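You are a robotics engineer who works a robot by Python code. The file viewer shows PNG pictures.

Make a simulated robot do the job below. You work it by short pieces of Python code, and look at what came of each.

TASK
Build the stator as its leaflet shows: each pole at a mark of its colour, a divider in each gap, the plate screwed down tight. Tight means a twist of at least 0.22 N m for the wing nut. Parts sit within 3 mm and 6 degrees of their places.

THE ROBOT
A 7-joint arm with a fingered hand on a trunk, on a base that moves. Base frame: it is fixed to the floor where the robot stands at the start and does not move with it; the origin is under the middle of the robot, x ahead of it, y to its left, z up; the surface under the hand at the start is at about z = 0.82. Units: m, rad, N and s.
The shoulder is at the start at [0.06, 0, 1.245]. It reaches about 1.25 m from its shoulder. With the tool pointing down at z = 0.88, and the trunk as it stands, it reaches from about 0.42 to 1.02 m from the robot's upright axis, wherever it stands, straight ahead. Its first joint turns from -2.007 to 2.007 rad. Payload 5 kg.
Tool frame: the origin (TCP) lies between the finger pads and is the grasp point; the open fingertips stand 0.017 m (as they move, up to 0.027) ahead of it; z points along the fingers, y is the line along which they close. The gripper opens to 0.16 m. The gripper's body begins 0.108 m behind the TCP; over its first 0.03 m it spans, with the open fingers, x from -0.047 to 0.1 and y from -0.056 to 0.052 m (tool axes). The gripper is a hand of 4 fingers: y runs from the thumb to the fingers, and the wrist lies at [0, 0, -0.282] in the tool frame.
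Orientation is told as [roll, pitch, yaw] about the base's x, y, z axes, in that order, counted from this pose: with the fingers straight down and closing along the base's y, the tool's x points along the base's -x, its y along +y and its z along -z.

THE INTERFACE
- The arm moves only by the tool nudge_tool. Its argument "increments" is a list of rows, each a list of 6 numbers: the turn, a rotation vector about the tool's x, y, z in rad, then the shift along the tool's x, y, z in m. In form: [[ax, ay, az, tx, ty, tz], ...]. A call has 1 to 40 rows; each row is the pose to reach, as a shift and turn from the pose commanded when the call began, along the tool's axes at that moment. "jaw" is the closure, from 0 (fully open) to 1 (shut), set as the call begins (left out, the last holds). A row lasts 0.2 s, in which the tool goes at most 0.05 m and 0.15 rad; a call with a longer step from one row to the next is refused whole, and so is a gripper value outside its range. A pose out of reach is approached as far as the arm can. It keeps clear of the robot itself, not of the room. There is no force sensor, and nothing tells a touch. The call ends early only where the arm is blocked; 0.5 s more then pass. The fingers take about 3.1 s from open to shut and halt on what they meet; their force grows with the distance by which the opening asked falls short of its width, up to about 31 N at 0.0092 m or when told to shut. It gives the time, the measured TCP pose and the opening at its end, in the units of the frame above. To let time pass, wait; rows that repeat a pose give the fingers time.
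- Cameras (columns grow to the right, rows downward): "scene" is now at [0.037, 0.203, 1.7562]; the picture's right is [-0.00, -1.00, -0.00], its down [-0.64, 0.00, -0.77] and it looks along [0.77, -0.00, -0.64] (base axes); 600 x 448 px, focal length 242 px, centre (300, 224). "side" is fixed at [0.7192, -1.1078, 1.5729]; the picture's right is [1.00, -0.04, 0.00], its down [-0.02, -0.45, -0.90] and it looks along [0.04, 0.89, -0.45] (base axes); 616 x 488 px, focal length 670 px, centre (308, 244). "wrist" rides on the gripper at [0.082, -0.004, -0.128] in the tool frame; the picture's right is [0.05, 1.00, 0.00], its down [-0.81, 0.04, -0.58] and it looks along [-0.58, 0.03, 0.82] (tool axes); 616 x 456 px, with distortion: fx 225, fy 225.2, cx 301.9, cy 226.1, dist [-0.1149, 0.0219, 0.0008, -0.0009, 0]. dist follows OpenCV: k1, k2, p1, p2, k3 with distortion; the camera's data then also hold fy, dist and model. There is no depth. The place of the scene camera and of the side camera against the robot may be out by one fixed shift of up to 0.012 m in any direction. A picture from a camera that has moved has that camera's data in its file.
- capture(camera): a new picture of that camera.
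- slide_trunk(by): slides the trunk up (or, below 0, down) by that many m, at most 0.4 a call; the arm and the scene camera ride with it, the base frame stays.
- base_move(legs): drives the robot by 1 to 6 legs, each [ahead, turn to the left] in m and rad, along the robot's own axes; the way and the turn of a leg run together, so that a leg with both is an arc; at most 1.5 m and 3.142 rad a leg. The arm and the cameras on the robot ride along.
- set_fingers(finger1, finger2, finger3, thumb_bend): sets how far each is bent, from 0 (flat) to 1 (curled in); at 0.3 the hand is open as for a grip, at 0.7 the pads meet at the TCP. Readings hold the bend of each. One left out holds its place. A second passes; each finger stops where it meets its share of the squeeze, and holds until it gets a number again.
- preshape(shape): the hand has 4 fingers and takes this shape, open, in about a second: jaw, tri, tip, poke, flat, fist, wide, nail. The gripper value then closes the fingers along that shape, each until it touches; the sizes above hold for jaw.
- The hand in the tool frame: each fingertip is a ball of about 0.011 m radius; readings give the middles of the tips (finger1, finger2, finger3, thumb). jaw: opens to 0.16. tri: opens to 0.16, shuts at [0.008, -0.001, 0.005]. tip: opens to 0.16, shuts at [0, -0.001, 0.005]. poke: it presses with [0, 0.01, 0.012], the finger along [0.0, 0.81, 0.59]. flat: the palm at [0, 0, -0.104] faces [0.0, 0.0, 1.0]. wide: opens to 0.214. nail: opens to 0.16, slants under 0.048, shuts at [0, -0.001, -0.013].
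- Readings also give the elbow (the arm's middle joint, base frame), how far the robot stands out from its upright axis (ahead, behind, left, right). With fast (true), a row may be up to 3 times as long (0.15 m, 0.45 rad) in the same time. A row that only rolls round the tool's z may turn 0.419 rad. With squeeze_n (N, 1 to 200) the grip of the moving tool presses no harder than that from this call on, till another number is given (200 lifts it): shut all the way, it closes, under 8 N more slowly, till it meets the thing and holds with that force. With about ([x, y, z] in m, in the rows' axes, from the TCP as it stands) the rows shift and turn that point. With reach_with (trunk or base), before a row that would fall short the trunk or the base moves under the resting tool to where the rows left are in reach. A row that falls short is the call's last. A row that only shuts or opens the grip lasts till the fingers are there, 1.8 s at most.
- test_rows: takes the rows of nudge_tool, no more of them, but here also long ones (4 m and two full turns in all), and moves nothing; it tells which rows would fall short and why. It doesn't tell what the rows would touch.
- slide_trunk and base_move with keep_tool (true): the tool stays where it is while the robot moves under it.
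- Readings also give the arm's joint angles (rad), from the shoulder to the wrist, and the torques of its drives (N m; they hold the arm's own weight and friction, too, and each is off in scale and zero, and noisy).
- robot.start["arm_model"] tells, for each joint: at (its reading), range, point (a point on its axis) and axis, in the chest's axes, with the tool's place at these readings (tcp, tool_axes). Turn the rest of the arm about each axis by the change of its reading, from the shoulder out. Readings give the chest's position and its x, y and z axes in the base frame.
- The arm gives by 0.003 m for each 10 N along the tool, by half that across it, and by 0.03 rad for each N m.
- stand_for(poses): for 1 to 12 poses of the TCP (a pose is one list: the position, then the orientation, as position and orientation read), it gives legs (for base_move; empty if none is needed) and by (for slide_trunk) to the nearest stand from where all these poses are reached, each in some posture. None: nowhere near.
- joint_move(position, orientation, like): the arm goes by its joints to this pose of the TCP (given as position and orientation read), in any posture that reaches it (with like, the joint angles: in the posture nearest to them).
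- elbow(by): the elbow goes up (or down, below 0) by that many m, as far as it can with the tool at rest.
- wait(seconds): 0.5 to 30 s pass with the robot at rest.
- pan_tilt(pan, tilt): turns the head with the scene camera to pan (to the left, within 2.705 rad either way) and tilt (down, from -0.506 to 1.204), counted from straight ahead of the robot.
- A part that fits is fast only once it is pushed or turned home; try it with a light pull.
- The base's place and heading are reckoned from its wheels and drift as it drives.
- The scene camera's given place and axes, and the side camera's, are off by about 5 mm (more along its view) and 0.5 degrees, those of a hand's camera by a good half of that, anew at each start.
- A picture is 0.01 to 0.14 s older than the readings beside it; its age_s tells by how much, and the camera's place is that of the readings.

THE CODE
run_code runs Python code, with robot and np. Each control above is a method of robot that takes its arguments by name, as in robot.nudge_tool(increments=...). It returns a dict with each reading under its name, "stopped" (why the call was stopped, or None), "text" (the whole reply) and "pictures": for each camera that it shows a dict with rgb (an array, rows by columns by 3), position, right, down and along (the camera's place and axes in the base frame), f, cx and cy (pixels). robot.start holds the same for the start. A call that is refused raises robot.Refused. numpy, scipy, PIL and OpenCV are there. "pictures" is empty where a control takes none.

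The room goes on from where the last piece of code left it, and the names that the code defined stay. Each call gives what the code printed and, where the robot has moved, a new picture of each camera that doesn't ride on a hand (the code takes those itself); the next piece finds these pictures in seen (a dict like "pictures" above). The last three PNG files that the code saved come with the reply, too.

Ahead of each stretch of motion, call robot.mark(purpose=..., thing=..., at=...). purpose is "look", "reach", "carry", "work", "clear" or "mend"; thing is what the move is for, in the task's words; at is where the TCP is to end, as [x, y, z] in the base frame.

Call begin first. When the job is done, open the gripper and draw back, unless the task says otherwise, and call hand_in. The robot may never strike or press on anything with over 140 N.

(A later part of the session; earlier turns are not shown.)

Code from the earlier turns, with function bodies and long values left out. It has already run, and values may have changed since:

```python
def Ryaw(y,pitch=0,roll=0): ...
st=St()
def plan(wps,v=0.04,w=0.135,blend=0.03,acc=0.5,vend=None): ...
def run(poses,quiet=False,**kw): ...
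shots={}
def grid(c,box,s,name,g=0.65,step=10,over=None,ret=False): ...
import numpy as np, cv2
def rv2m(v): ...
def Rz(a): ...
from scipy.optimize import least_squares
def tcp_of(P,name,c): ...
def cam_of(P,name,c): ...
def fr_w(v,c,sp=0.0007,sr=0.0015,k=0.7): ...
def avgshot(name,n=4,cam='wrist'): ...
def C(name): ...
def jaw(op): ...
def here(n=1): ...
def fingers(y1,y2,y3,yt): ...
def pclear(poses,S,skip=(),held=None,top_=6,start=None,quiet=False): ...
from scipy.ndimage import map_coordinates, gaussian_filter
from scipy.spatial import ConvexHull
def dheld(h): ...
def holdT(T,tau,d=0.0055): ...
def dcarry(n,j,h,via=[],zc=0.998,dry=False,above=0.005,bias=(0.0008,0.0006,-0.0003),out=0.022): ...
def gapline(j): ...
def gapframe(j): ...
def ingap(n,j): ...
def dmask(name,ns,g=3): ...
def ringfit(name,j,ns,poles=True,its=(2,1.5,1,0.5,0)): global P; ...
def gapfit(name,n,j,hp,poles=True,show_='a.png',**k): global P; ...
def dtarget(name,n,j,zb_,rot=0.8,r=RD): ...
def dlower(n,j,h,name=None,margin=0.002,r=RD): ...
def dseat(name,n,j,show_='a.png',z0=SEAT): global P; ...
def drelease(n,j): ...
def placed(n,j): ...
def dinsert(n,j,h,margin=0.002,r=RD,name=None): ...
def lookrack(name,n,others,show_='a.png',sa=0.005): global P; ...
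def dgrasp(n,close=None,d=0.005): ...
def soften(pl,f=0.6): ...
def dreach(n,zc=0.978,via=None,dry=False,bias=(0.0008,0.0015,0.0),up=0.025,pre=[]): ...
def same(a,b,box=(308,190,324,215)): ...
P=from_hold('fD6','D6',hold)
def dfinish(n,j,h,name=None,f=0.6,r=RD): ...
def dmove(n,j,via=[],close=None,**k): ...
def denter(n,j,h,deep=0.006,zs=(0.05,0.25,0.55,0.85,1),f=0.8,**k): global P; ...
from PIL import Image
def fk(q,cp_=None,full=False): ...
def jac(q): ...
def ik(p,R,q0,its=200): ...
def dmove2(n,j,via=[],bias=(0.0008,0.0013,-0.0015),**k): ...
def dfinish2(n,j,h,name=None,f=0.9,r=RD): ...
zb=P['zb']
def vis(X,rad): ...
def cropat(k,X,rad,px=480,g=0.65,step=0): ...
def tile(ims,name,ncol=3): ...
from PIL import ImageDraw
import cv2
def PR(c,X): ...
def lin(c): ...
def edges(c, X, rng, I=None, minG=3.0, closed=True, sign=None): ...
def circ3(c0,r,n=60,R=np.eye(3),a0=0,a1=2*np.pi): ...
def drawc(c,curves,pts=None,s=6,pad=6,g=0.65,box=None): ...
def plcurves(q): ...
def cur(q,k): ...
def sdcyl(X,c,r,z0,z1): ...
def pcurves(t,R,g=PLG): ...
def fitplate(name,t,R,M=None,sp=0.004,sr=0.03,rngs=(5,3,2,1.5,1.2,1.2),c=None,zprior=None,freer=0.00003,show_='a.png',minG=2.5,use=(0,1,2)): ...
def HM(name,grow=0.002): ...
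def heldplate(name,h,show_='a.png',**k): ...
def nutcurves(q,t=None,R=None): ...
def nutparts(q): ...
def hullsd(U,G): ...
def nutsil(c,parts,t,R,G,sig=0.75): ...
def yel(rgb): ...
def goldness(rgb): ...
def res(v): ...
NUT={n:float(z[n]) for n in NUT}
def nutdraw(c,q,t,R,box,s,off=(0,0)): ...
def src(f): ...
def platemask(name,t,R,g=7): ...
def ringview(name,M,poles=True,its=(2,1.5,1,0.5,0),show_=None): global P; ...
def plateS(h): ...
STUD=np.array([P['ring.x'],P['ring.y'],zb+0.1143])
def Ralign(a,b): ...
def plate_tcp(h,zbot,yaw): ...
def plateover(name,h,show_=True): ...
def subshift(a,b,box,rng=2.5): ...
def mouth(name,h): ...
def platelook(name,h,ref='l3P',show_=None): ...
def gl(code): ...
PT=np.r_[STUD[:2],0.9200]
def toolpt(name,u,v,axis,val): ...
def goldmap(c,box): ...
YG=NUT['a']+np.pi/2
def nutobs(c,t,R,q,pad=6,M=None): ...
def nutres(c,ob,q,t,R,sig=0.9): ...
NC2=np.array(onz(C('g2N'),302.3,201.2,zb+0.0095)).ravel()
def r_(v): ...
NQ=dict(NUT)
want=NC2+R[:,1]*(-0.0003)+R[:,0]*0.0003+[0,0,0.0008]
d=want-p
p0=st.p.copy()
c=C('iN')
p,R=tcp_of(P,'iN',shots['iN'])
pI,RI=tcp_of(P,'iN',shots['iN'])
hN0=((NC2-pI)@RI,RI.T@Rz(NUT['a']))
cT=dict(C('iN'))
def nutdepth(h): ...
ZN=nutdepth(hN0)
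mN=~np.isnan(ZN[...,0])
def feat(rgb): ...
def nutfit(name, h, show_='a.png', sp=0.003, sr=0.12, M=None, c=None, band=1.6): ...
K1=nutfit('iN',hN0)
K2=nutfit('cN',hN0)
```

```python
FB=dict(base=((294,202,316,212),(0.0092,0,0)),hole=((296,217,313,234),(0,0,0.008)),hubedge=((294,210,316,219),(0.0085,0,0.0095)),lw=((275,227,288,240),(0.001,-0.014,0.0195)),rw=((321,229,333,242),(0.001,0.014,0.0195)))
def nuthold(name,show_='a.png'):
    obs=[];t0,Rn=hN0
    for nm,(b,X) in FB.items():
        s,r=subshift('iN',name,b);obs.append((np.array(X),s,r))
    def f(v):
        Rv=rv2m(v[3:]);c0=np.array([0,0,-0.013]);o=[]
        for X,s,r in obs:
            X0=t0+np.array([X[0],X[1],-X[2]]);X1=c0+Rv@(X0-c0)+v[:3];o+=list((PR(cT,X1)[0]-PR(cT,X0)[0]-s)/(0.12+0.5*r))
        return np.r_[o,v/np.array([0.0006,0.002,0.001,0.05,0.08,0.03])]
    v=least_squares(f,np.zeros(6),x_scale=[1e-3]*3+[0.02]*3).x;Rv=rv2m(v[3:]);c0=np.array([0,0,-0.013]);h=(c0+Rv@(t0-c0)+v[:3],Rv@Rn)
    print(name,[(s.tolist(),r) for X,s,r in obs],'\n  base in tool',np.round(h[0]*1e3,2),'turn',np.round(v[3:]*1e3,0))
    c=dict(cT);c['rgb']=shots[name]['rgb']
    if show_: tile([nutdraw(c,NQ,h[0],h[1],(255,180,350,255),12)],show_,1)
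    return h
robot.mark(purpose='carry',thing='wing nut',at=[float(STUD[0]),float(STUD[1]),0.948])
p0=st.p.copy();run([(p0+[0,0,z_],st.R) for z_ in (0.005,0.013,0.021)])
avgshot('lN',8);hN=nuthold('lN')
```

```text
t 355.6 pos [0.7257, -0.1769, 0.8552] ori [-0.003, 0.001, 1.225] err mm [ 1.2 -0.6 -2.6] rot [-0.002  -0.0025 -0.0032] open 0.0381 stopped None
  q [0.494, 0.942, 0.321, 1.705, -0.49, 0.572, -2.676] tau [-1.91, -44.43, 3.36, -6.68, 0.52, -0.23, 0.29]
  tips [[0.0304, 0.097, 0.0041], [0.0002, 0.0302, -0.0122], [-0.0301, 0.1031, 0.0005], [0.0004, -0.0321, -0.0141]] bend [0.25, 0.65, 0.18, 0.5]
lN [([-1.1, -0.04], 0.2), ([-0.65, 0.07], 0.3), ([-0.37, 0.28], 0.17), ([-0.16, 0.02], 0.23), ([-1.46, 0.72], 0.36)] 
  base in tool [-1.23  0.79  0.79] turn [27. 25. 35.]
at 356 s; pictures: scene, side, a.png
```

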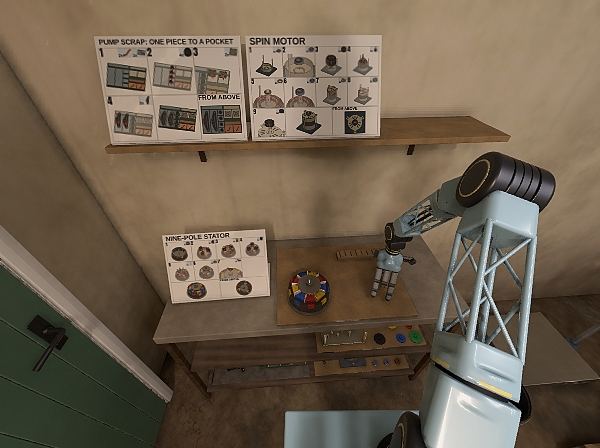

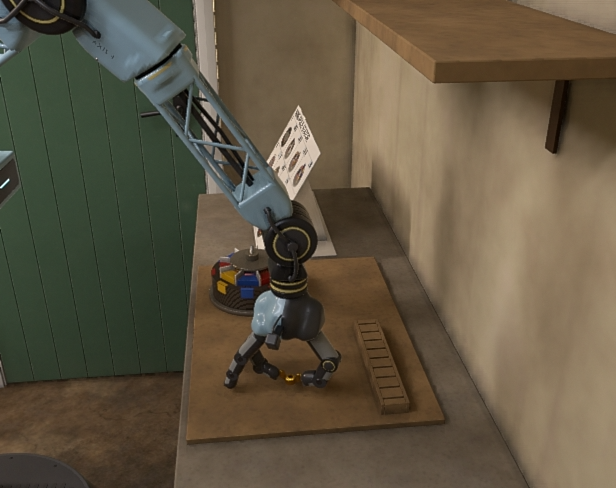

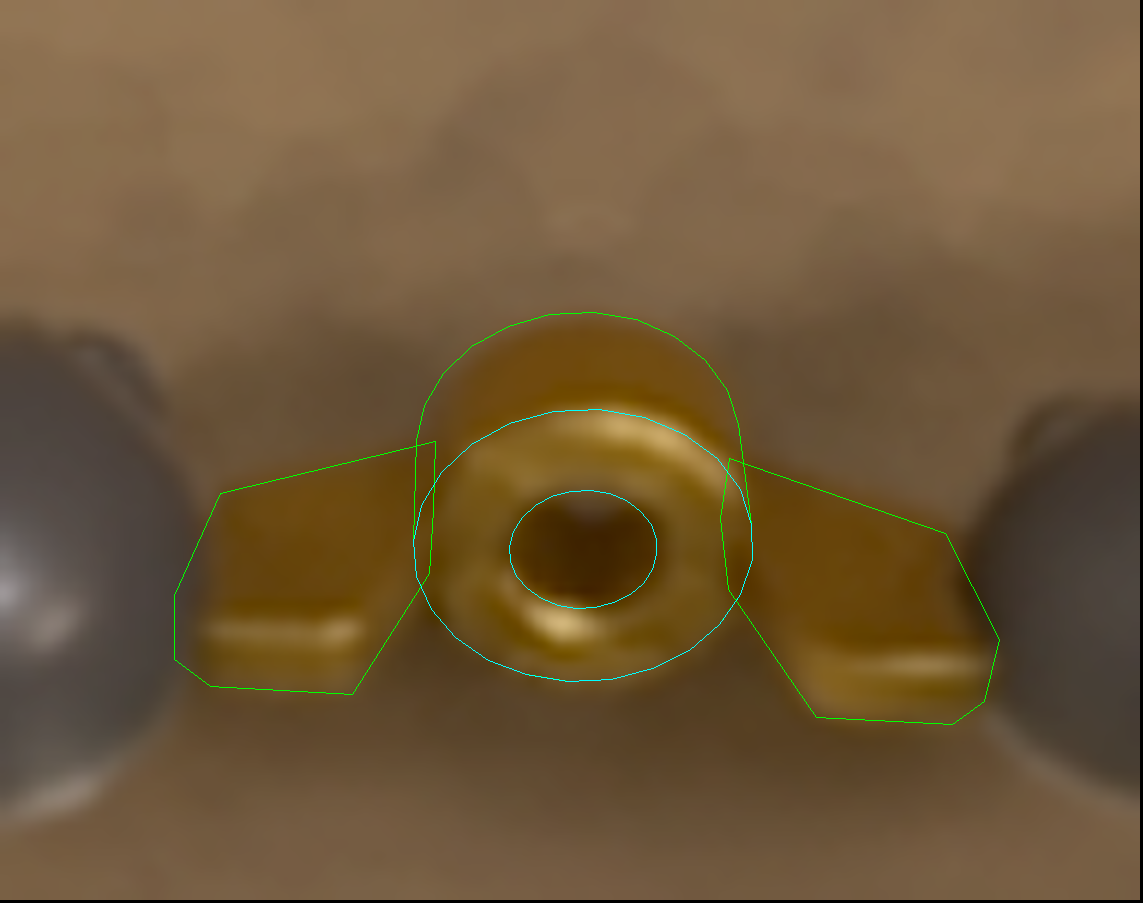

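```python
hN=(np.array([-0.0011,0.00105,0.0002]),hN0[1])
RS=Ryaw(YG,0,0);gs=STUD+[0,0,0.005]-RS@hN[0]-np.array([0.0015,0,0])
pl=plan([(st.p+[-0.003,0.008,0.025],st.R),(np.array([0.70,-0.06,0.955]),RS),(np.array([0.672,0.05,0.972]),RS),(gs+[0.004,-0.03,0.016],RS)],v=0.036,acc=0.4,vend=0.024)
pl=pl+[(gs+[0.0012,-0.010,0.012],RS),(gs+[0,-0.001,0.005],RS),(gs,RS)]
T=st.last['fingertips'];SN=fingers(T[0][1],T[1][1],T[2][1],T[3][1])
SN['f2']=np.array([[0,0.030+0.007*i,-0.0122-0.0015*i,0.0125] for i in range(5)]);SN['th']=np.array([[0,-0.032-0.008*i,-0.014+0.001*i,0.014] for i in range(5)]);SN['nut']=np.array([[0,y_,-0.009,0.0095] for y_ in (-0.012,0,0.012)])
m=pclear(pl[1:],SN,skip=('nut',),start=pl[0]);print([np.round(p,3).tolist() for p,R in pl])
if m>0.002:
    run(pl)
    def nutlook(name,h=None,show_='b.png',n=8):
        avgshot(name,n);P.update({a:b[0] for a,b in fr_w(name,shots[name]).items()})
        M=platemask(name,PT,np.eye(3));T=shots[name]['rd']['fingertips']
        ringview(name,M&nailmask(name),show_=show_);p,R=tcp_of(P,name,shots[name])
        if h is not None: print(name,'nut base - stud top',np.round((p+R@h[0]-STUD)*1e3,2),'tool z axis',np.round(R[:2,2]*1e3,1))
        return p,R
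    def nailmask(name):
        T=np.array(shots[name]['rd']['fingertips']);m=np.zeros((456,616),np.uint8)
        for X,r_ in ((T[1],0.014),(T[3],0.016)):
            s_=np.sign(X[1]);ch=[X,X+[0,s_*0.032,0.002],X+[0,s_*0.05,-0.03],X+[0,s_*0.04,-0.07]]
            for a,b in zip(ch[:-1],ch[1:]):
                for w in np.linspace(0,1,8):
                    Y=a+(b-a)*w;u=PR(cT,Y)[0];cv2.circle(m,(int(u[0]),int(u[1])),int((r_+0.004*(Y is not X))*225/np.linalg.norm(Y-cT['position'])),1,-1)
        cv2.ellipse(m,(303,222),(42,24),0,0,360,1,-1);return m==0
    p,R=nutlook('eN',hN);nuthold('eN',None)
    c=C('eN');tile([drawc(c,[circ3(STUD-[0,0,z_],r_,41,a1=2*np.pi*41/40) for z_,r_ in ((0,0.0033),(0.0157,0.004),(0.0157,0.0137),(0.0297,0.0477))],s=8,box=(235,135,375,265))],'a.png',1)
```

```text
clear: nut-stud 2.0@13, f2-stud 17.7@13, th-stud 18.2@13, f1-board 20.0@0, f3-board 20.0@0, nut-plate 20.3@13 | rows 14
[[0.724, -0.174, 0.866], [0.72, -0.16, 0.888], [0.714, -0.131, 0.908], [0.708, -0.102, 0.927], [0.703, -0.073, 0.947], [0.695, -0.04, 0.958], [0.686, -0.006, 0.963], [0.678, 0.028, 0.969], [0.669, 0.062, 0.972], [0.662, 0.097, 0.971], [0.656, 0.123, 0.971], [0.655, 0.131, 0.971], [0.652, 0.151, 0.967], [0.651, 0.16, 0.96], [0.651, 0.161, 0.955]]
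at 356 s; pictures: none, as the robot has not moved
```

```python
def nailmask(name):
    T=np.array(shots[name]['rd']['fingertips']);m=np.zeros((456,616),np.uint8)
    for X,r_ in ((T[1],0.014),(T[3],0.016)):
        s_=np.sign(X[1]);ch=[X,X+[0,s_*0.032,0.002],X+[0,s_*0.05,-0.03],X+[0,s_*0.04,-0.07]]
        for a,b in zip(ch[:-1],ch[1:]):
            for w in np.linspace(0,1,8):
                Y=a+(b-a)*w;u=PR(cT,Y)[0];cv2.circle(m,(int(u[0]),int(u[1])),int((r_+0.003)*225/np.linalg.norm(Y-cT['position'])),1,-1)
    cv2.ellipse(m,(303,222),(42,24),0,0,360,1,-1);return m==0
def nutlook(name,h=None,show_='b.png',n=8):
    avgshot(name,n);P.update({a:b[0] for a,b in fr_w(name,shots[name]).items()})
    ringview(name,platemask(name,PT,np.eye(3))&nailmask(name),show_=show_);p,R=tcp_of(P,name,shots[name])
    if h is not None: print(name,'nut base - stud top',np.round((p+R@h[0]-STUD)*1e3,2),'tool z axis',np.round(R[:2,2]*1e3,1))
    return p,R
def studview(name,s=8,box=(235,135,375,265)):
    return drawc(C(name),[circ3(STUD-[0,0,z_],r_,41,a1=2*np.pi*41/40) for z_,r_ in ((0,0.0033),(0.0157,0.004),(0.0157,0.0137),(0.0297,0.0477))],s=s,box=box)
pl=pl[:10]+[(gs+[0.005,-0.034,0.016],RS)]+pl[12:]
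run(pl)
p,R=nutlook('eN',hN);nuthold('eN',None)
tile([studview('eN')],'a.png',1)
```

```text
t 358.7 pos [0.6527, 0.1628, 0.9541] ori [-0.001, 0.001, 1.225] err mm [ 2.   1.5 -0.9] rot [-0.0013 -0.0006 -0.0032] open 0.0381 stopped None
  q [0.005, 0.698, 0.347, 1.941, -0.415, 0.574, -2.175] tau [-0.91, -38.18, 2.24, -6.61, 0.22, -0.44, 0.21]
  tips [[0.0306, 0.0948, 0.0051], [0.0002, 0.0302, -0.0122], [-0.0302, 0.0959, 0.0042], [0.0004, -0.0321, -0.0141]] bend [0.27, 0.65, 0.26, 0.5]
dev [ 2.8  2.9 -0.4 -9.5  2.4 -4.7] sd [0.1  0.08 0.08 1.09 1.2  0.55] res [2.9]
eN nut base - stud top [1.33 2.9  4.56] tool z axis [-2.5 -9.5]
eN [([0.75, -4.15], 0.35), ([-0.28, 0.37], 0.48), ([-0.38, 0.4], 0.24), ([-0.66, 0.68], 0.37), ([4.91, 0.9], 0.84)] 
  base in tool [ 3.21  1.68 -2.29] turn [ -3. 167. -13.]
at 359 s; pictures: scene, side, b.png, a.png
```

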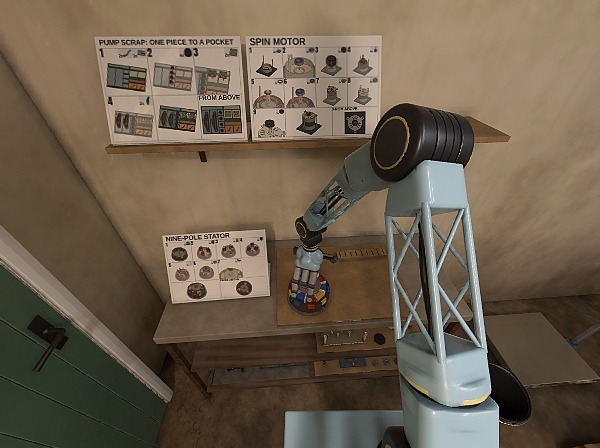

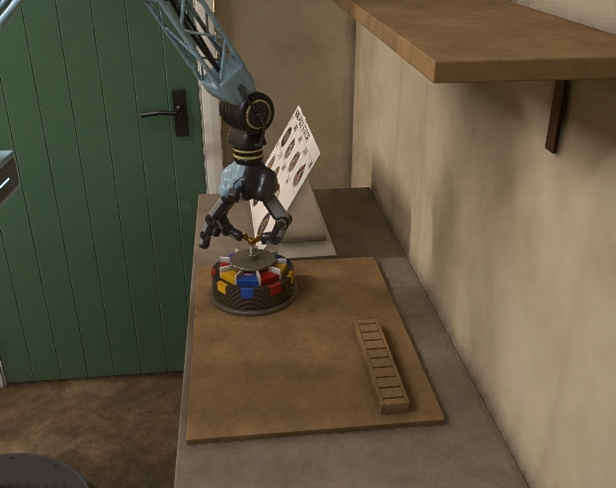

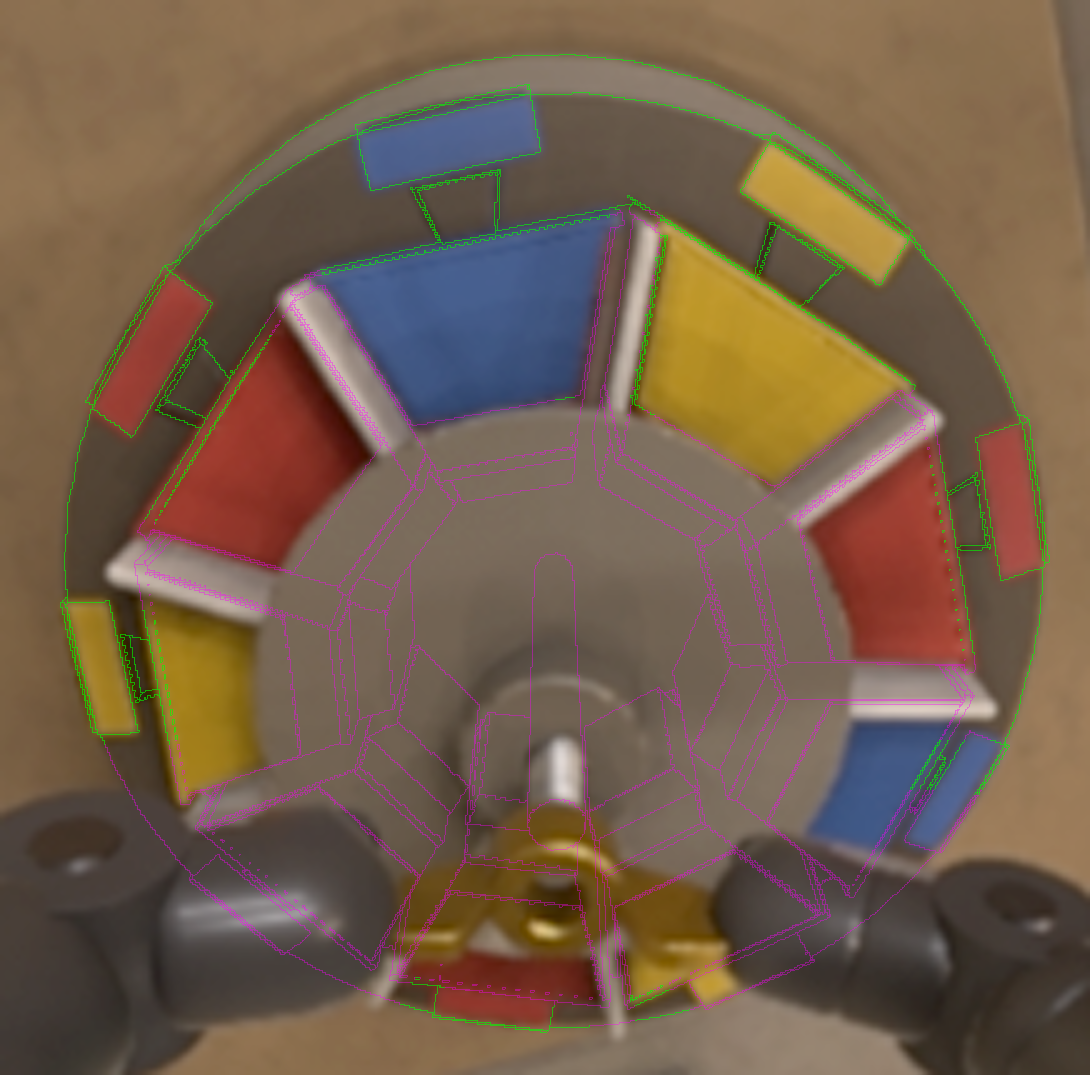

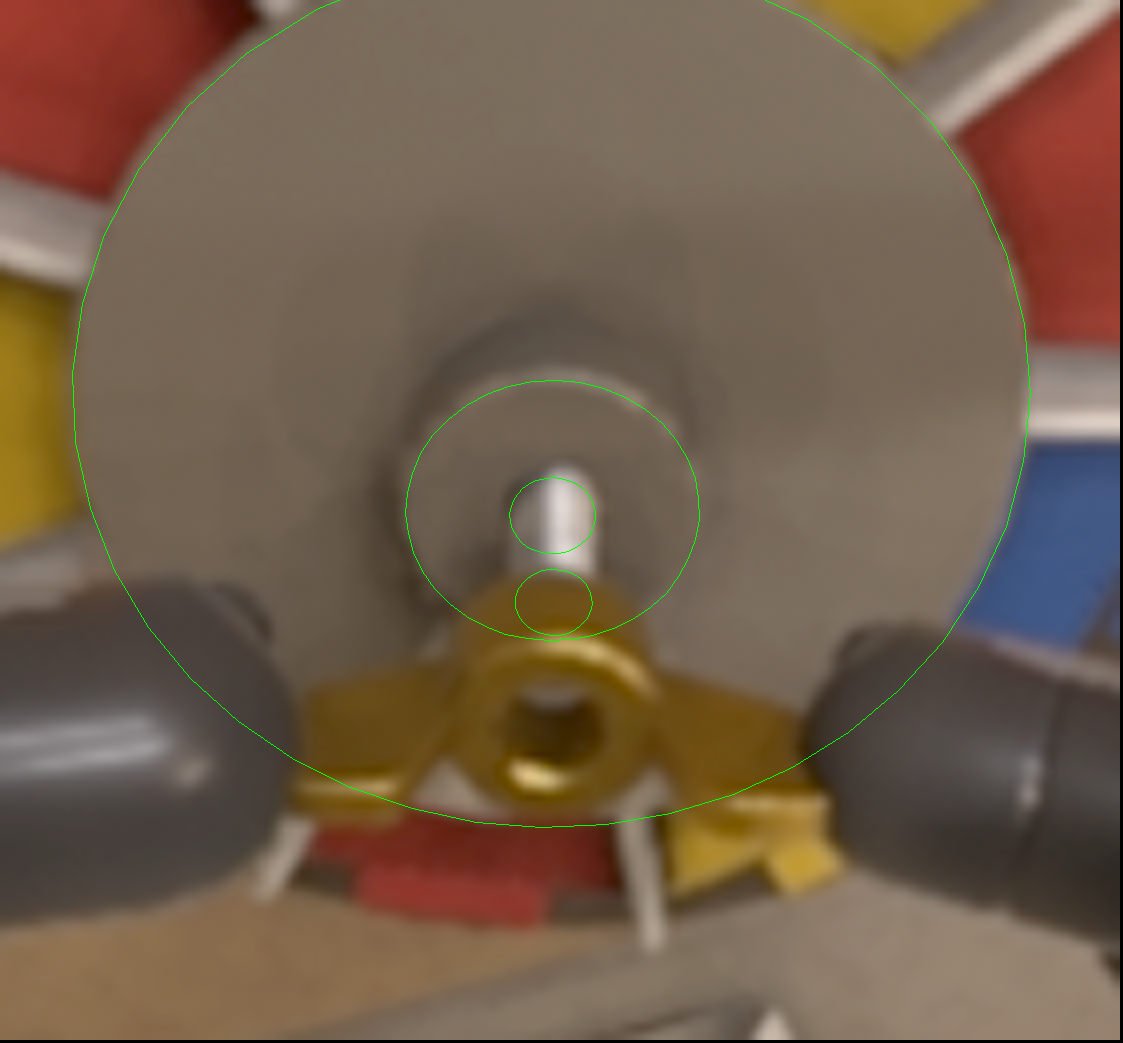

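```python
def rawcam(name):
    # camera from the readings only (no ring correction), plus the usual offset
    Z=dict(P);Z.update({a:b[0] for a,b in fr_w(name,shots[name]).items()});return cam_of(Z,name,shots[name]),Z
def rimpts(t,c,r,th,n=180):
    a=np.linspace(0,2*np.pi,n,endpoint=False);E=np.c_[np.cos(a),np.sin(a),0*a];v=np.array(c['position'])-t;near=(E[:,:2]@v[:2]-r)>0
    return t+E*r-np.outer(near,[0,0,th])
def platexyz(name,M,r=0.0477,th=0.0035,c=None,t=None,show_=None,fixz=None):
    c=C(name) if c is None else c;I=lin(c);t=PT.copy() if t is None else t.copy()
    for rng in (5,3,2,1.5,1.2):
        X=rimpts(t,c,r,th);e,N,ok,G=edges(c,X,rng,I,minG=5);u=np.clip(np.round(PR(c,X)).astype(int),0,[615,455]);ok&=M[u[:,1],u[:,0]];D_=X-t
        s=least_squares(lambda v:np.r_[((PR(c,D_+v)-e)*N).sum(1)[ok]/0.3,[0 if fixz is None else (v[2]-fixz)/2e-5]],t,loss='cauchy' if fixz is None else 'soft_l1',x_scale=1e-3);t=s.x
    if show_: tile([drawc(c,[rimpts(t,c,r,th),circ3(t+[0,0,0.014],0.0137,41,a1=2*np.pi*41/40),circ3(t+[0,0,0.014],0.004,41,a1=2*np.pi*41/40),circ3(t+[0,0,0.0297],0.0033,41,a1=2*np.pi*41/40)],e[ok],s=8)],show_,1)
    return t,int(ok.sum()),float(np.median(np.abs(s.fun))*0.3)
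for k,M_ in (('sP',~HM('sP')),('f3P',~HM('f3P')),('eN',nailmask('eN'))):
    p,R=tcp_of(P,k,shots[k])
    for r in (0.0475,0.048):
        for th in (0.003,0.004):
            t,n,m=platexyz(k,M_,r,th);print(k,r,th,'plate-stud in tool x,y',np.round(((t-STUD)@R)[:2]*1e3,2),'z',round(t[2]*1e3,1),n,round(m,2))
```

```text
sP 0.0475 0.003 plate-stud in tool x,y [ 0.01 -0.52] z 920.8 155 0.19
sP 0.0475 0.004 plate-stud in tool x,y [-0.11 -0.51] z 920.7 155 0.2
sP 0.048 0.003 plate-stud in tool x,y [-0.79 -0.39] z 918.8 155 0.19
sP 0.048 0.004 plate-stud in tool x,y [-0.92 -0.38] z 918.7 155 0.2
f3P 0.0475 0.003 plate-stud in tool x,y [ 0.12 -1.82] z 919.7 116 0.32
f3P 0.0475 0.004 plate-stud in tool x,y [ 0.21 -1.81] z 919.7 114 0.3
f3P 0.048 0.003 plate-stud in tool x,y [-0.76 -1.76] z 918.1 115 0.33
f3P 0.048 0.004 plate-stud in tool x,y [-0.65 -1.75] z 918.2 114 0.31
eN 0.0475 0.003 plate-stud in tool x,y [ 0.69 -0.21] z 920.8 94 0.18
eN 0.0475 0.004 plate-stud in tool x,y [ 0.57 -0.2 ] z 920.9 94 0.19
eN 0.048 0.003 plate-stud in tool x,y [-0.15 -0.15] z 919.1 94 0.18
eN 0.048 0.004 plate-stud in tool x,y [-0.27 -0.14] z 919.2 94 0.18
at 359 s; pictures: none, as the robot has not moved
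```

```python
def nutstud(name,h,show_='a.png',look=True):
    p,R=nutlook(name,None,show_=None) if look else tcp_of(P,name,shots[name])
    t,n,m=platexyz(name,nailmask(name),0.0475,0.004,show_=None);s=np.r_[t[:2]+(t[:2]-np.array(C(name)['position'][:2]))*(t[2]-0.9207)/(C(name)['position'][2]-t[2]),STUD[2]]
    e=p+R@h[0]-s;print(name,'plate z',round(t[2]*1e3,1),'n',n,'| nut base - stud top: world',np.round(e*1e3,2),'tool xy',np.round((e@R)[:2]*1e3,2),'tool axis',np.round(R[:2,2]*1e3,1))
    if show_:
        c=dict(cT);c['rgb']=shots[name]['rgb'];tile([nutdraw(c,NQ,h[0],h[1],(255,170,350,255),9),np.array(grid(shots[name],(255,170,350,255),9,None,step=0,ret=True))],show_,2)
    return e
e=nutstud('eN',hN,None,look=False)
d=np.r_[-e[:2]*0.9,-0.0033];p0=st.p.copy()
run([(p0+d*[0.7,0.7,0.4],st.R),(p0+d,st.R)])
e=nutstud('e2N',hN)
```

```text
eN plate z 920.9 n 94 | nut base - stud top: world [1.38 3.68 4.56] tool xy [-3.89 -0.05] tool axis [-2.5 -9.5]
t 359.6 pos [0.6514, 0.1602, 0.952] ori [-0.003, 0.0, 1.225] err mm [2.  2.2 0.3] rot [-0.001  -0.0028 -0.0032] open 0.0381 stopped None
  q [0.009, 0.698, 0.346, 1.948, -0.419, 0.564, -2.175] tau [-0.75, -36.87, 2.22, -6.75, 0.23, -0.31, 0.32]
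  tips [[0.0306, 0.0948, 0.0051], [0.0002, 0.0302, -0.0122], [-0.0302, 0.0959, 0.0042], [0.0004, -0.0321, -0.0141]] bend [0.27, 0.65, 0.26, 0.5]
dev [ 2.   3.4  0.2 -7.8  1.1 -4. ] sd [0.1  0.08 0.08 1.09 1.24 0.56] res [2.9]
e2N plate z 921.2 n 86 | nut base - stud top: world [-0.7   0.74  1.88] tool xy [-0.45  0.9 ] tool axis [-1.1 -7.8]
at 360 s; pictures: scene, side, a.png
```

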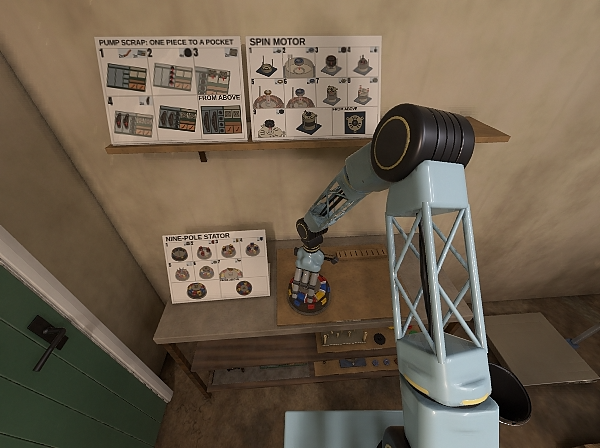

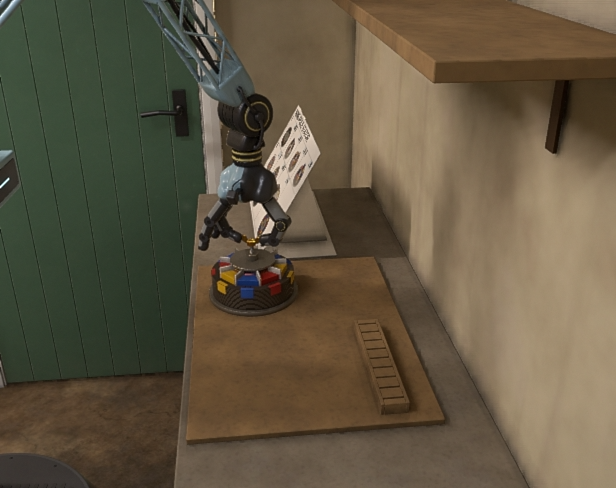

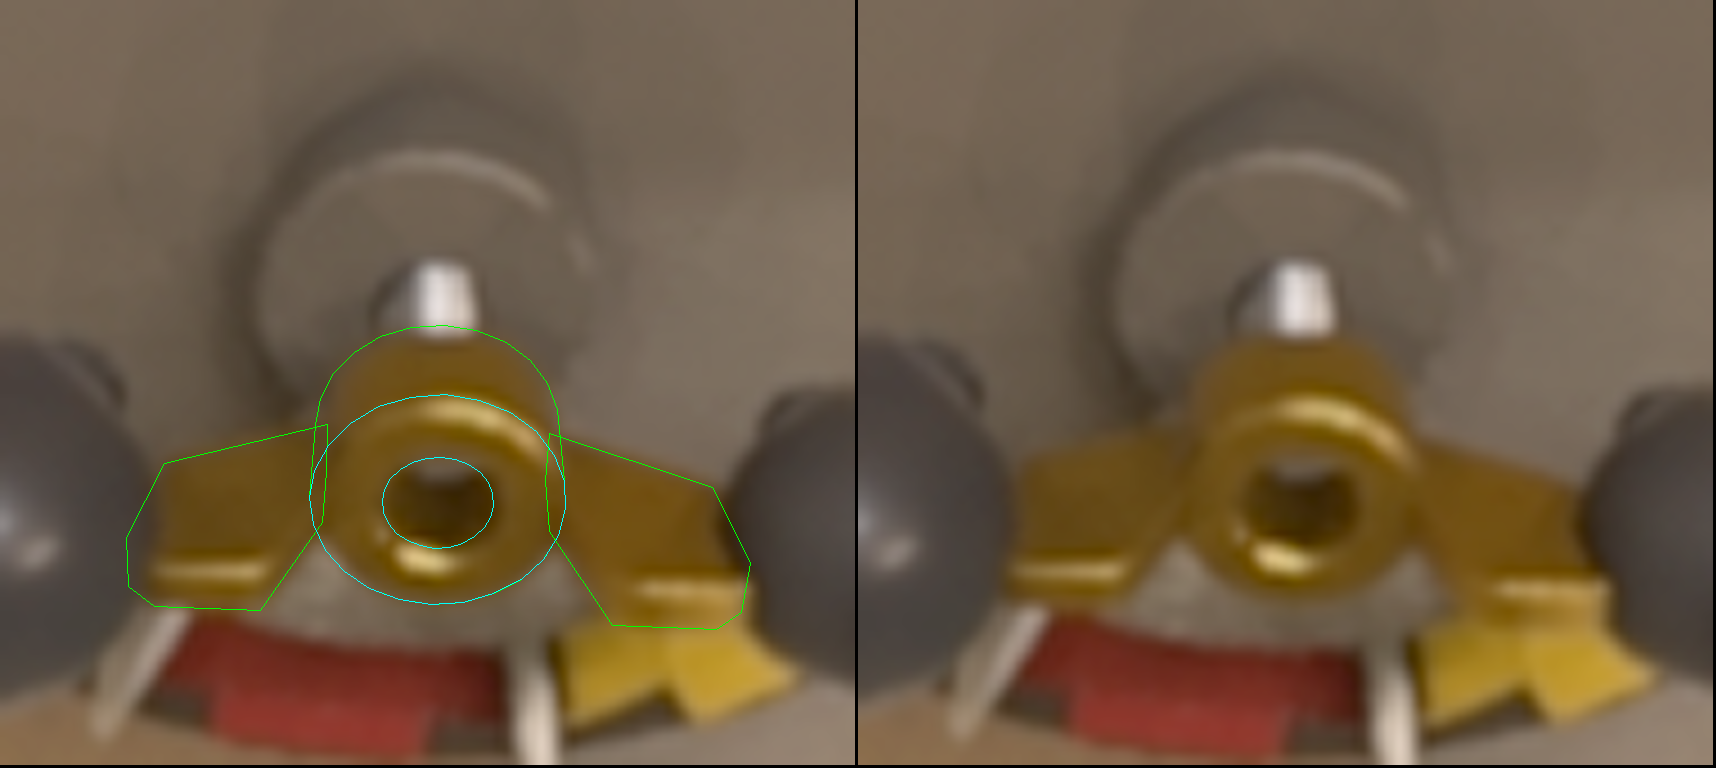

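```python
d=np.r_[-e[:2]*0.8,-0.0042];p0=st.p.copy()
run([(p0+d*[0.9,0.9,0.2],st.R),(p0+d*[1,1,0.55],st.R),(p0+d,st.R)])
e=nutstud('fN',hN)
for nm,(b,X) in FB.items(): print(nm,subshift('e2N','fN',b),end=' ')
```

```text
t 360.7 pos [0.6514, 0.1576, 0.9461] ori [-0.001, 0.0, 1.225] err mm [ 1.4  0.2 -1.4] rot [-0.0003 -0.0009 -0.0032] open 0.0381 stopped None
  q [0.009, 0.705, 0.342, 1.95, -0.424, 0.557, -2.175] tau [-1.7, -37.19, 1.16, -6.63, 0.19, -0.25, 0.2]
  tips [[0.0306, 0.0948, 0.0051], [0.0002, 0.0302, -0.0122], [-0.0302, 0.0959, 0.0042], [-0.0001, -0.0317, -0.0134]] bend [0.27, 0.65, 0.26, 0.5]
dev [ 1.8  1.8  0.4 -6.5  0.2 -3.7] sd [0.08 0.07 0.08 1.08 1.11 0.53] res [2.8]
fN plate z 920.7 n 86 | nut base - stud top: world [-0.23 -1.1  -2.1 ] tool xy [ 1.1  -0.15] tool axis [-0.2 -6.5]
base (array([1.33, 2.82]), 0.14) hole (array([0.04, 2.08]), 0.46) hubedge (array([-0.66,  0.59]), 0.26) lw (array([0.58, 0.05]), 0.51) rw (array([ 0.49, -0.27]), 0.35)
at 361 s; pictures: scene, side, a.png
```

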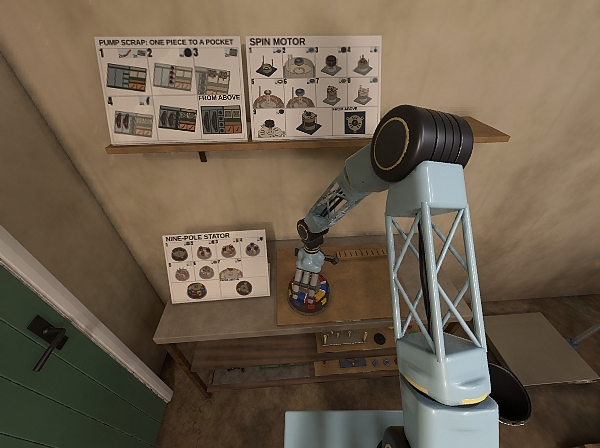

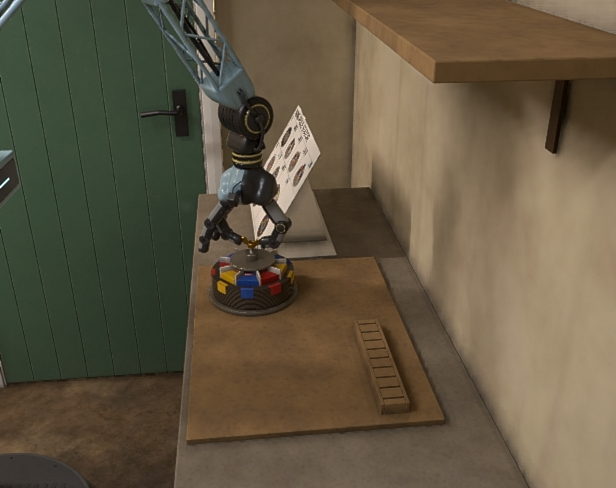

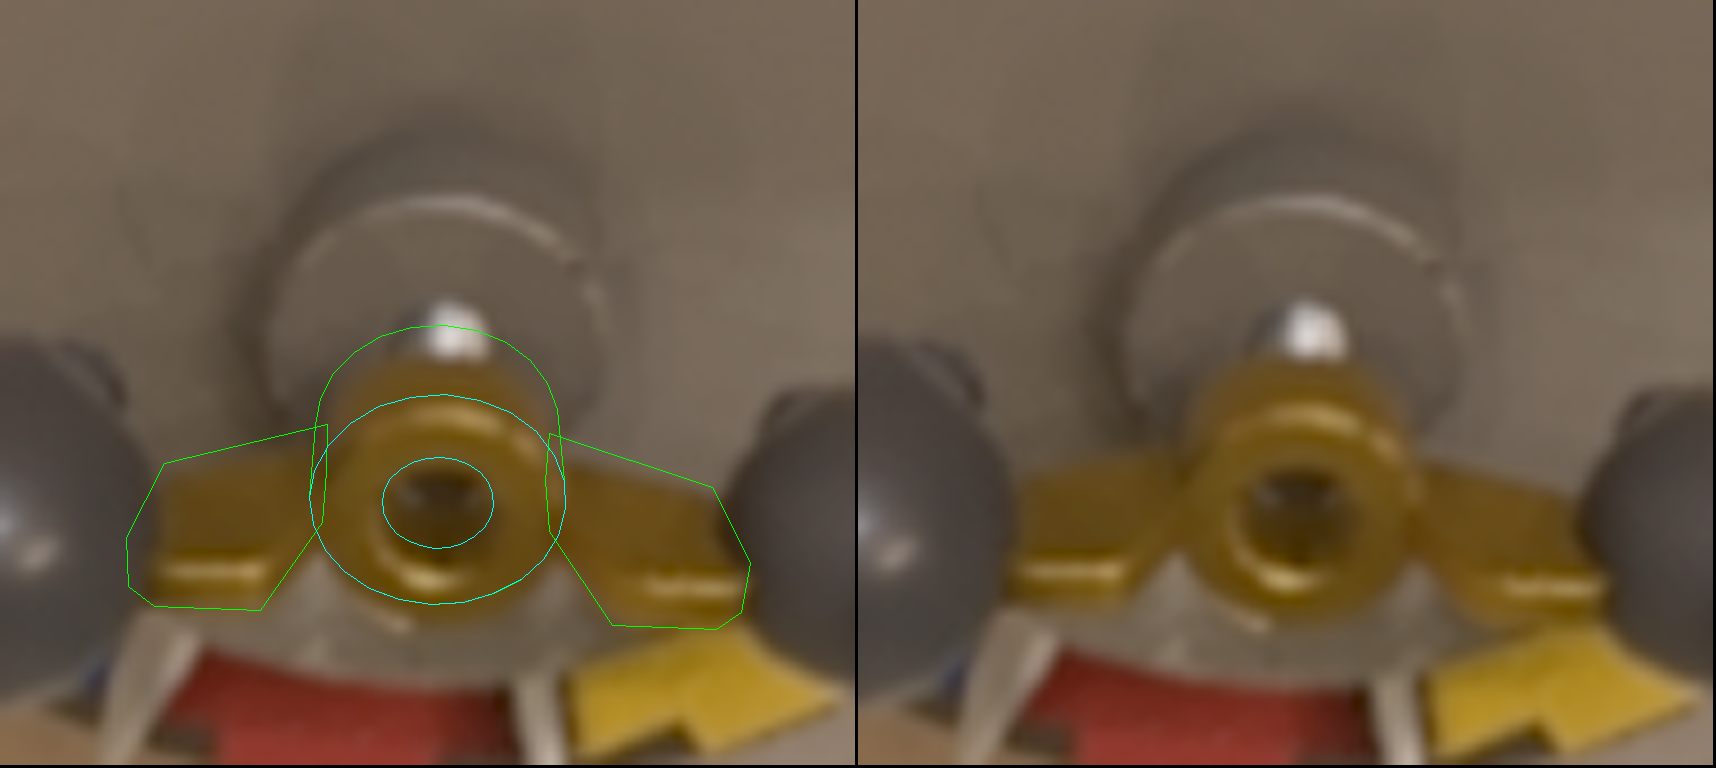

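```python
avgshot('fNb',24);shots['fN']['rgb']=shots['fNb']['rgb'];avgshot('side11',16,'side')
def zoom(name,box,s,curves=(),g=0.5,c=None,step=0):
    c=C(name) if c is None else c;im=Image.fromarray(np.array(grid(c,box,s,None,g=g,step=step,ret=True))[...,:3]);d=ImageDraw.Draw(im)
    for X,col in curves: d.line([((a-box[0]+0.5)*s,(b-box[1]+0.5)*s) for a,b in PR(c,X)],fill=col)
    return np.array(im)
cc=lambda c0,r,R=np.eye(3):circ3(c0,r,49,R,a1=2*np.pi*49/48)
bx=(283,186,325,244)
cur_=[(cc(STUD,0.0033),(0,255,0)),(cc(STUD-[0,0,0.0007],0.004),(0,160,0)),(cc(STUD-[0,0,0.015],0.004),(255,0,255)),(cc(STUD-[0,0,0.015],0.0137),(255,0,255))]
tile([zoom('e2N',bx,14,cur_),zoom('fN',bx,14,cur_),zoom('fN',bx,14,g=0.4,step=5)],'a.png',3)
tile([np.array(grid(shots['side11'],(228,222,278,262),18,None,step=0,ret=True))],'b.png',1)
```

```text
at 361 s; pictures: a.png, b.png
```

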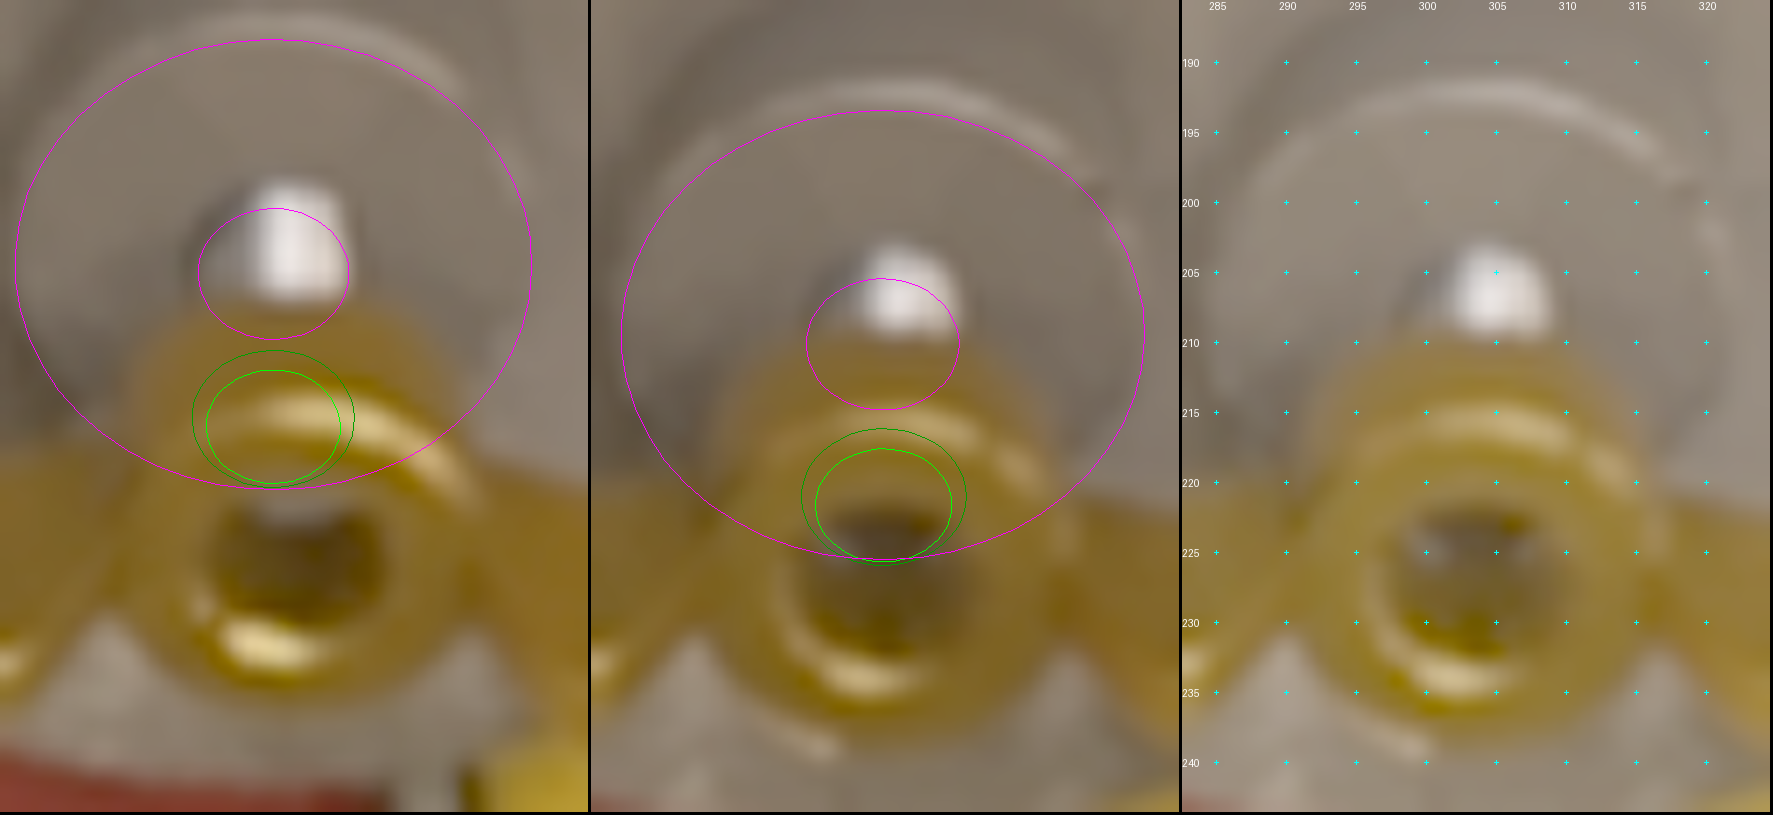

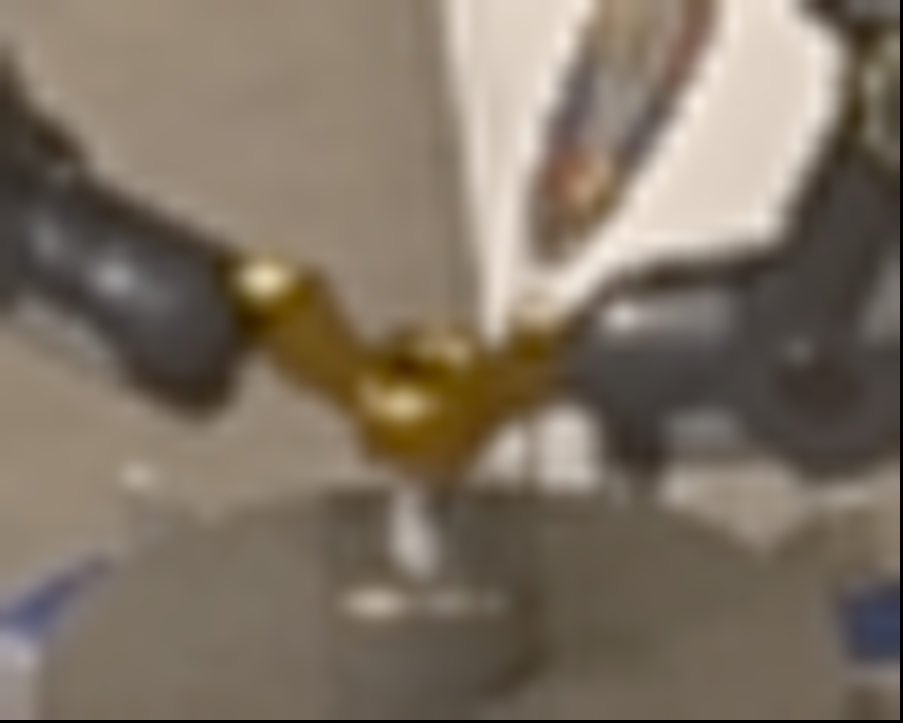

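```python
def goldalpha(name,box):
    I=shots[name]['rgb'][box[1]:box[3],box[0]:box[2]].astype(float);I=(I/255)**1.0;Y=(I[...,0]+I[...,1])/2;B=I[...,2]
    return (0.80*Y-B)/(0.72*np.maximum(Y,0.2)),I
bx=(268,200,340,246);G=np.stack(np.meshgrid(np.arange(bx[0],bx[2]),np.arange(bx[1],bx[3])),-1).astype(float)
def okmask(name):
    a,I=goldalpha(name,bx);red=(I[...,0]>1.45*I[...,1])&(I[...,2]>0.55*I[...,1]);ok=~(gaussian_filter(red.astype(float),1)>0.15)
    ok&=~((G[...,0]>312)&(G[...,1]>234));ok&=(G[...,0]>274.5)&(G[...,0]<332.5);return a,ok
def holesd(c,t,R,G):
    a=hullsd(PR(c,circ3(t+R[:,2]*NQ['h'],0.0043,24,R)),G);b=hullsd(PR(c,circ3(t,0.0043,24,R)),G);return np.maximum(a,b)
def nutpose(name,h,q=None,freeq=False,ims=None,pri=(0.0005,0.002,0.002,0.06,0.3,0.06)):
    q=dict(NQ if q is None else q);a,ok=okmask(name);c0=np.array([0,0,-0.014]);sh=['rb','rt','h','w0','z0','z2','z1','th'] if freeq else []
    def mk_(v):
        Rv=rv2m(v[3:6]);qq=dict(q);qq.update({n:q[n]+v[6+i] for i,n in enumerate(sh)});return c0+Rv@(h[0]-c0)+v[:3],Rv@h[1],qq
    def f(v):
        t,R,qq=mk_(v);m=nutsil(cT,nutparts(qq),t,R,G,1.1);e=m*0.95-np.clip(a,-0.1,1);w=np.where((e>0)&(m>0.8),0.08,1)
        return np.r_[np.tanh((w*e)[ok]/0.25)*1.2,v[:6]/np.array(pri)*3,v[6:]/0.0008*3]
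    s=least_squares(f,np.zeros(6+len(sh)),x_scale=[1e-3]*3+[0.03]*3+[1e-3]*len(sh),max_nfev=40);t,R,qq=mk_(s.x)
    print(name,'base',np.round(t*1e3,2),'shift',np.round(s.x[:3]*1e3,2),'turn',np.round(s.x[3:6]*1e3),{n:round(qq[n]*1e3,1) for n in sh})
    if ims is not None:
        c=dict(cT);c['rgb']=shots[name]['rgb'];ims.append(nutdraw(c,qq,t,R,bx,11));c['rgb']=shots[name]['rgb'].copy();c['rgb'][bx[1]:bx[3],bx[0]:bx[2]]=(np.clip(a,0,1)*200*np.where(ok,1,0.4))[...,None];ims.append(nutdraw(c,qq,t,R,bx,11))
    return (t,R),qq
ims=[];hA,NQ2=nutpose('e2N',hN,freeq=True,ims=ims,pri=(0.0005,0.001,0.0003,0.03,0.01,0.03));hB,_=nutpose('fN',hA,NQ2,ims=ims);tile(ims,'a.png',2)
for k,h in (('e2N',hA),('fN',hB)): nutstud(k,h,None,look=False)
```

```text
e2N base [-1.12  1.18  0.18] shift [-0.02  0.11 -0.02] turn [-2.  0.  6.] {'rb': np.float64(9.0), 'rt': np.float64(9.3), 'h': np.float64(9.8), 'w0': np.float64(11.9), 'z0': np.float64(2.9), 'z2': np.float64(8.6), 'z1': np.float64(20.2), 'th': np.float64(4.9)}
fN base [-3.09  1.31 -0.75] shift [-0.09  0.15 -0.65] turn [   1. -133.    4.] {}
e2N plate z 921.2 n 86 | nut base - stud top: world [-0.81  0.81  1.9 ] tool xy [-0.47  1.04] tool axis [-1.1 -7.8]
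fN plate z 920.8 n 87 | nut base - stud top: world [ 0.16  0.82 -1.17] tool xy [-0.83  0.13] tool axis [-0.2 -6.5]
at 361 s; pictures: a.png
```

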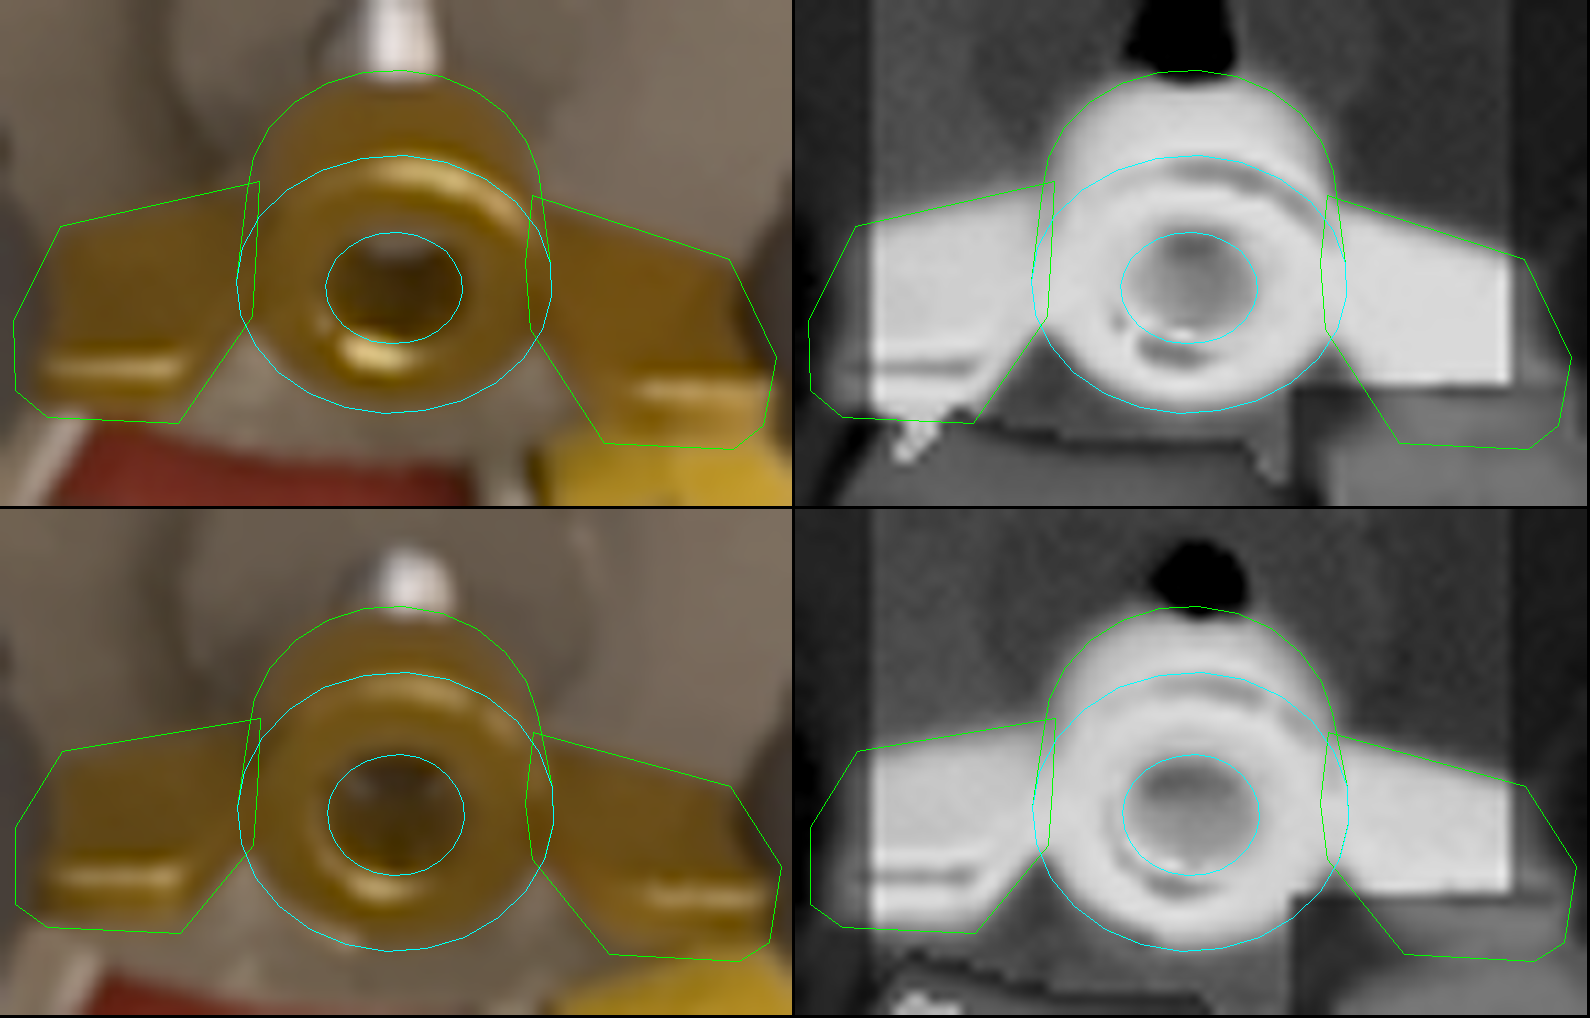

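```python
robot.mark(purpose='work',thing='wing nut',at=[float(STUD[0]),float(STUD[1]),0.936])
d=np.r_[-st.R[:2,0]*0.0013,-0.0008];p0=st.p.copy()
run([(p0+d*0.5,st.R),(p0+d,st.R)])
nutlook('f2N',None,show_=None,n=12);ims=[];hC,_=nutpose('f2N',hA,NQ2,ims=ims);e=nutstud('f2N',hC,None,look=False)
tile([ims[0],zoom('f2N',(268,190,340,246),11)],'a.png',2)
```

```text
t 361.1 pos [0.6521, 0.1585, 0.9458] ori [-0.001, 0.001, 1.225] err mm [ 1.7 -0.1 -0.9] rot [-0.0013 -0.0006 -0.0032] open 0.0381 stopped None
  q [0.009, 0.707, 0.342, 1.946, -0.424, 0.559, -2.175] tau [-0.51, -38.63, 3.15, -7.73, 0.39, -0.16, 0.29]
  tips [[0.0306, 0.0948, 0.0051], [0.0002, 0.0302, -0.0122], [-0.0302, 0.0959, 0.0042], [-0.0001, -0.0317, -0.0134]] bend [0.27, 0.65, 0.26, 0.5]
dev [ 2.   1.2  0.4 -6.3  0.3 -3.4] sd [0.09 0.07 0.08 1.06 1.18 0.54] res [2.9]
f2N base [-2.7   1.47 -0.25] shift [-0.12  0.29 -0.24] turn [  -1. -103.    5.] {}
f2N plate z 920.7 n 88 | nut base - stud top: world [ 0.47  1.1  -2.46] tool xy [-1.21 -0.06] tool axis [-0.3 -6.3]
at 361 s; pictures: scene, side, a.png
```

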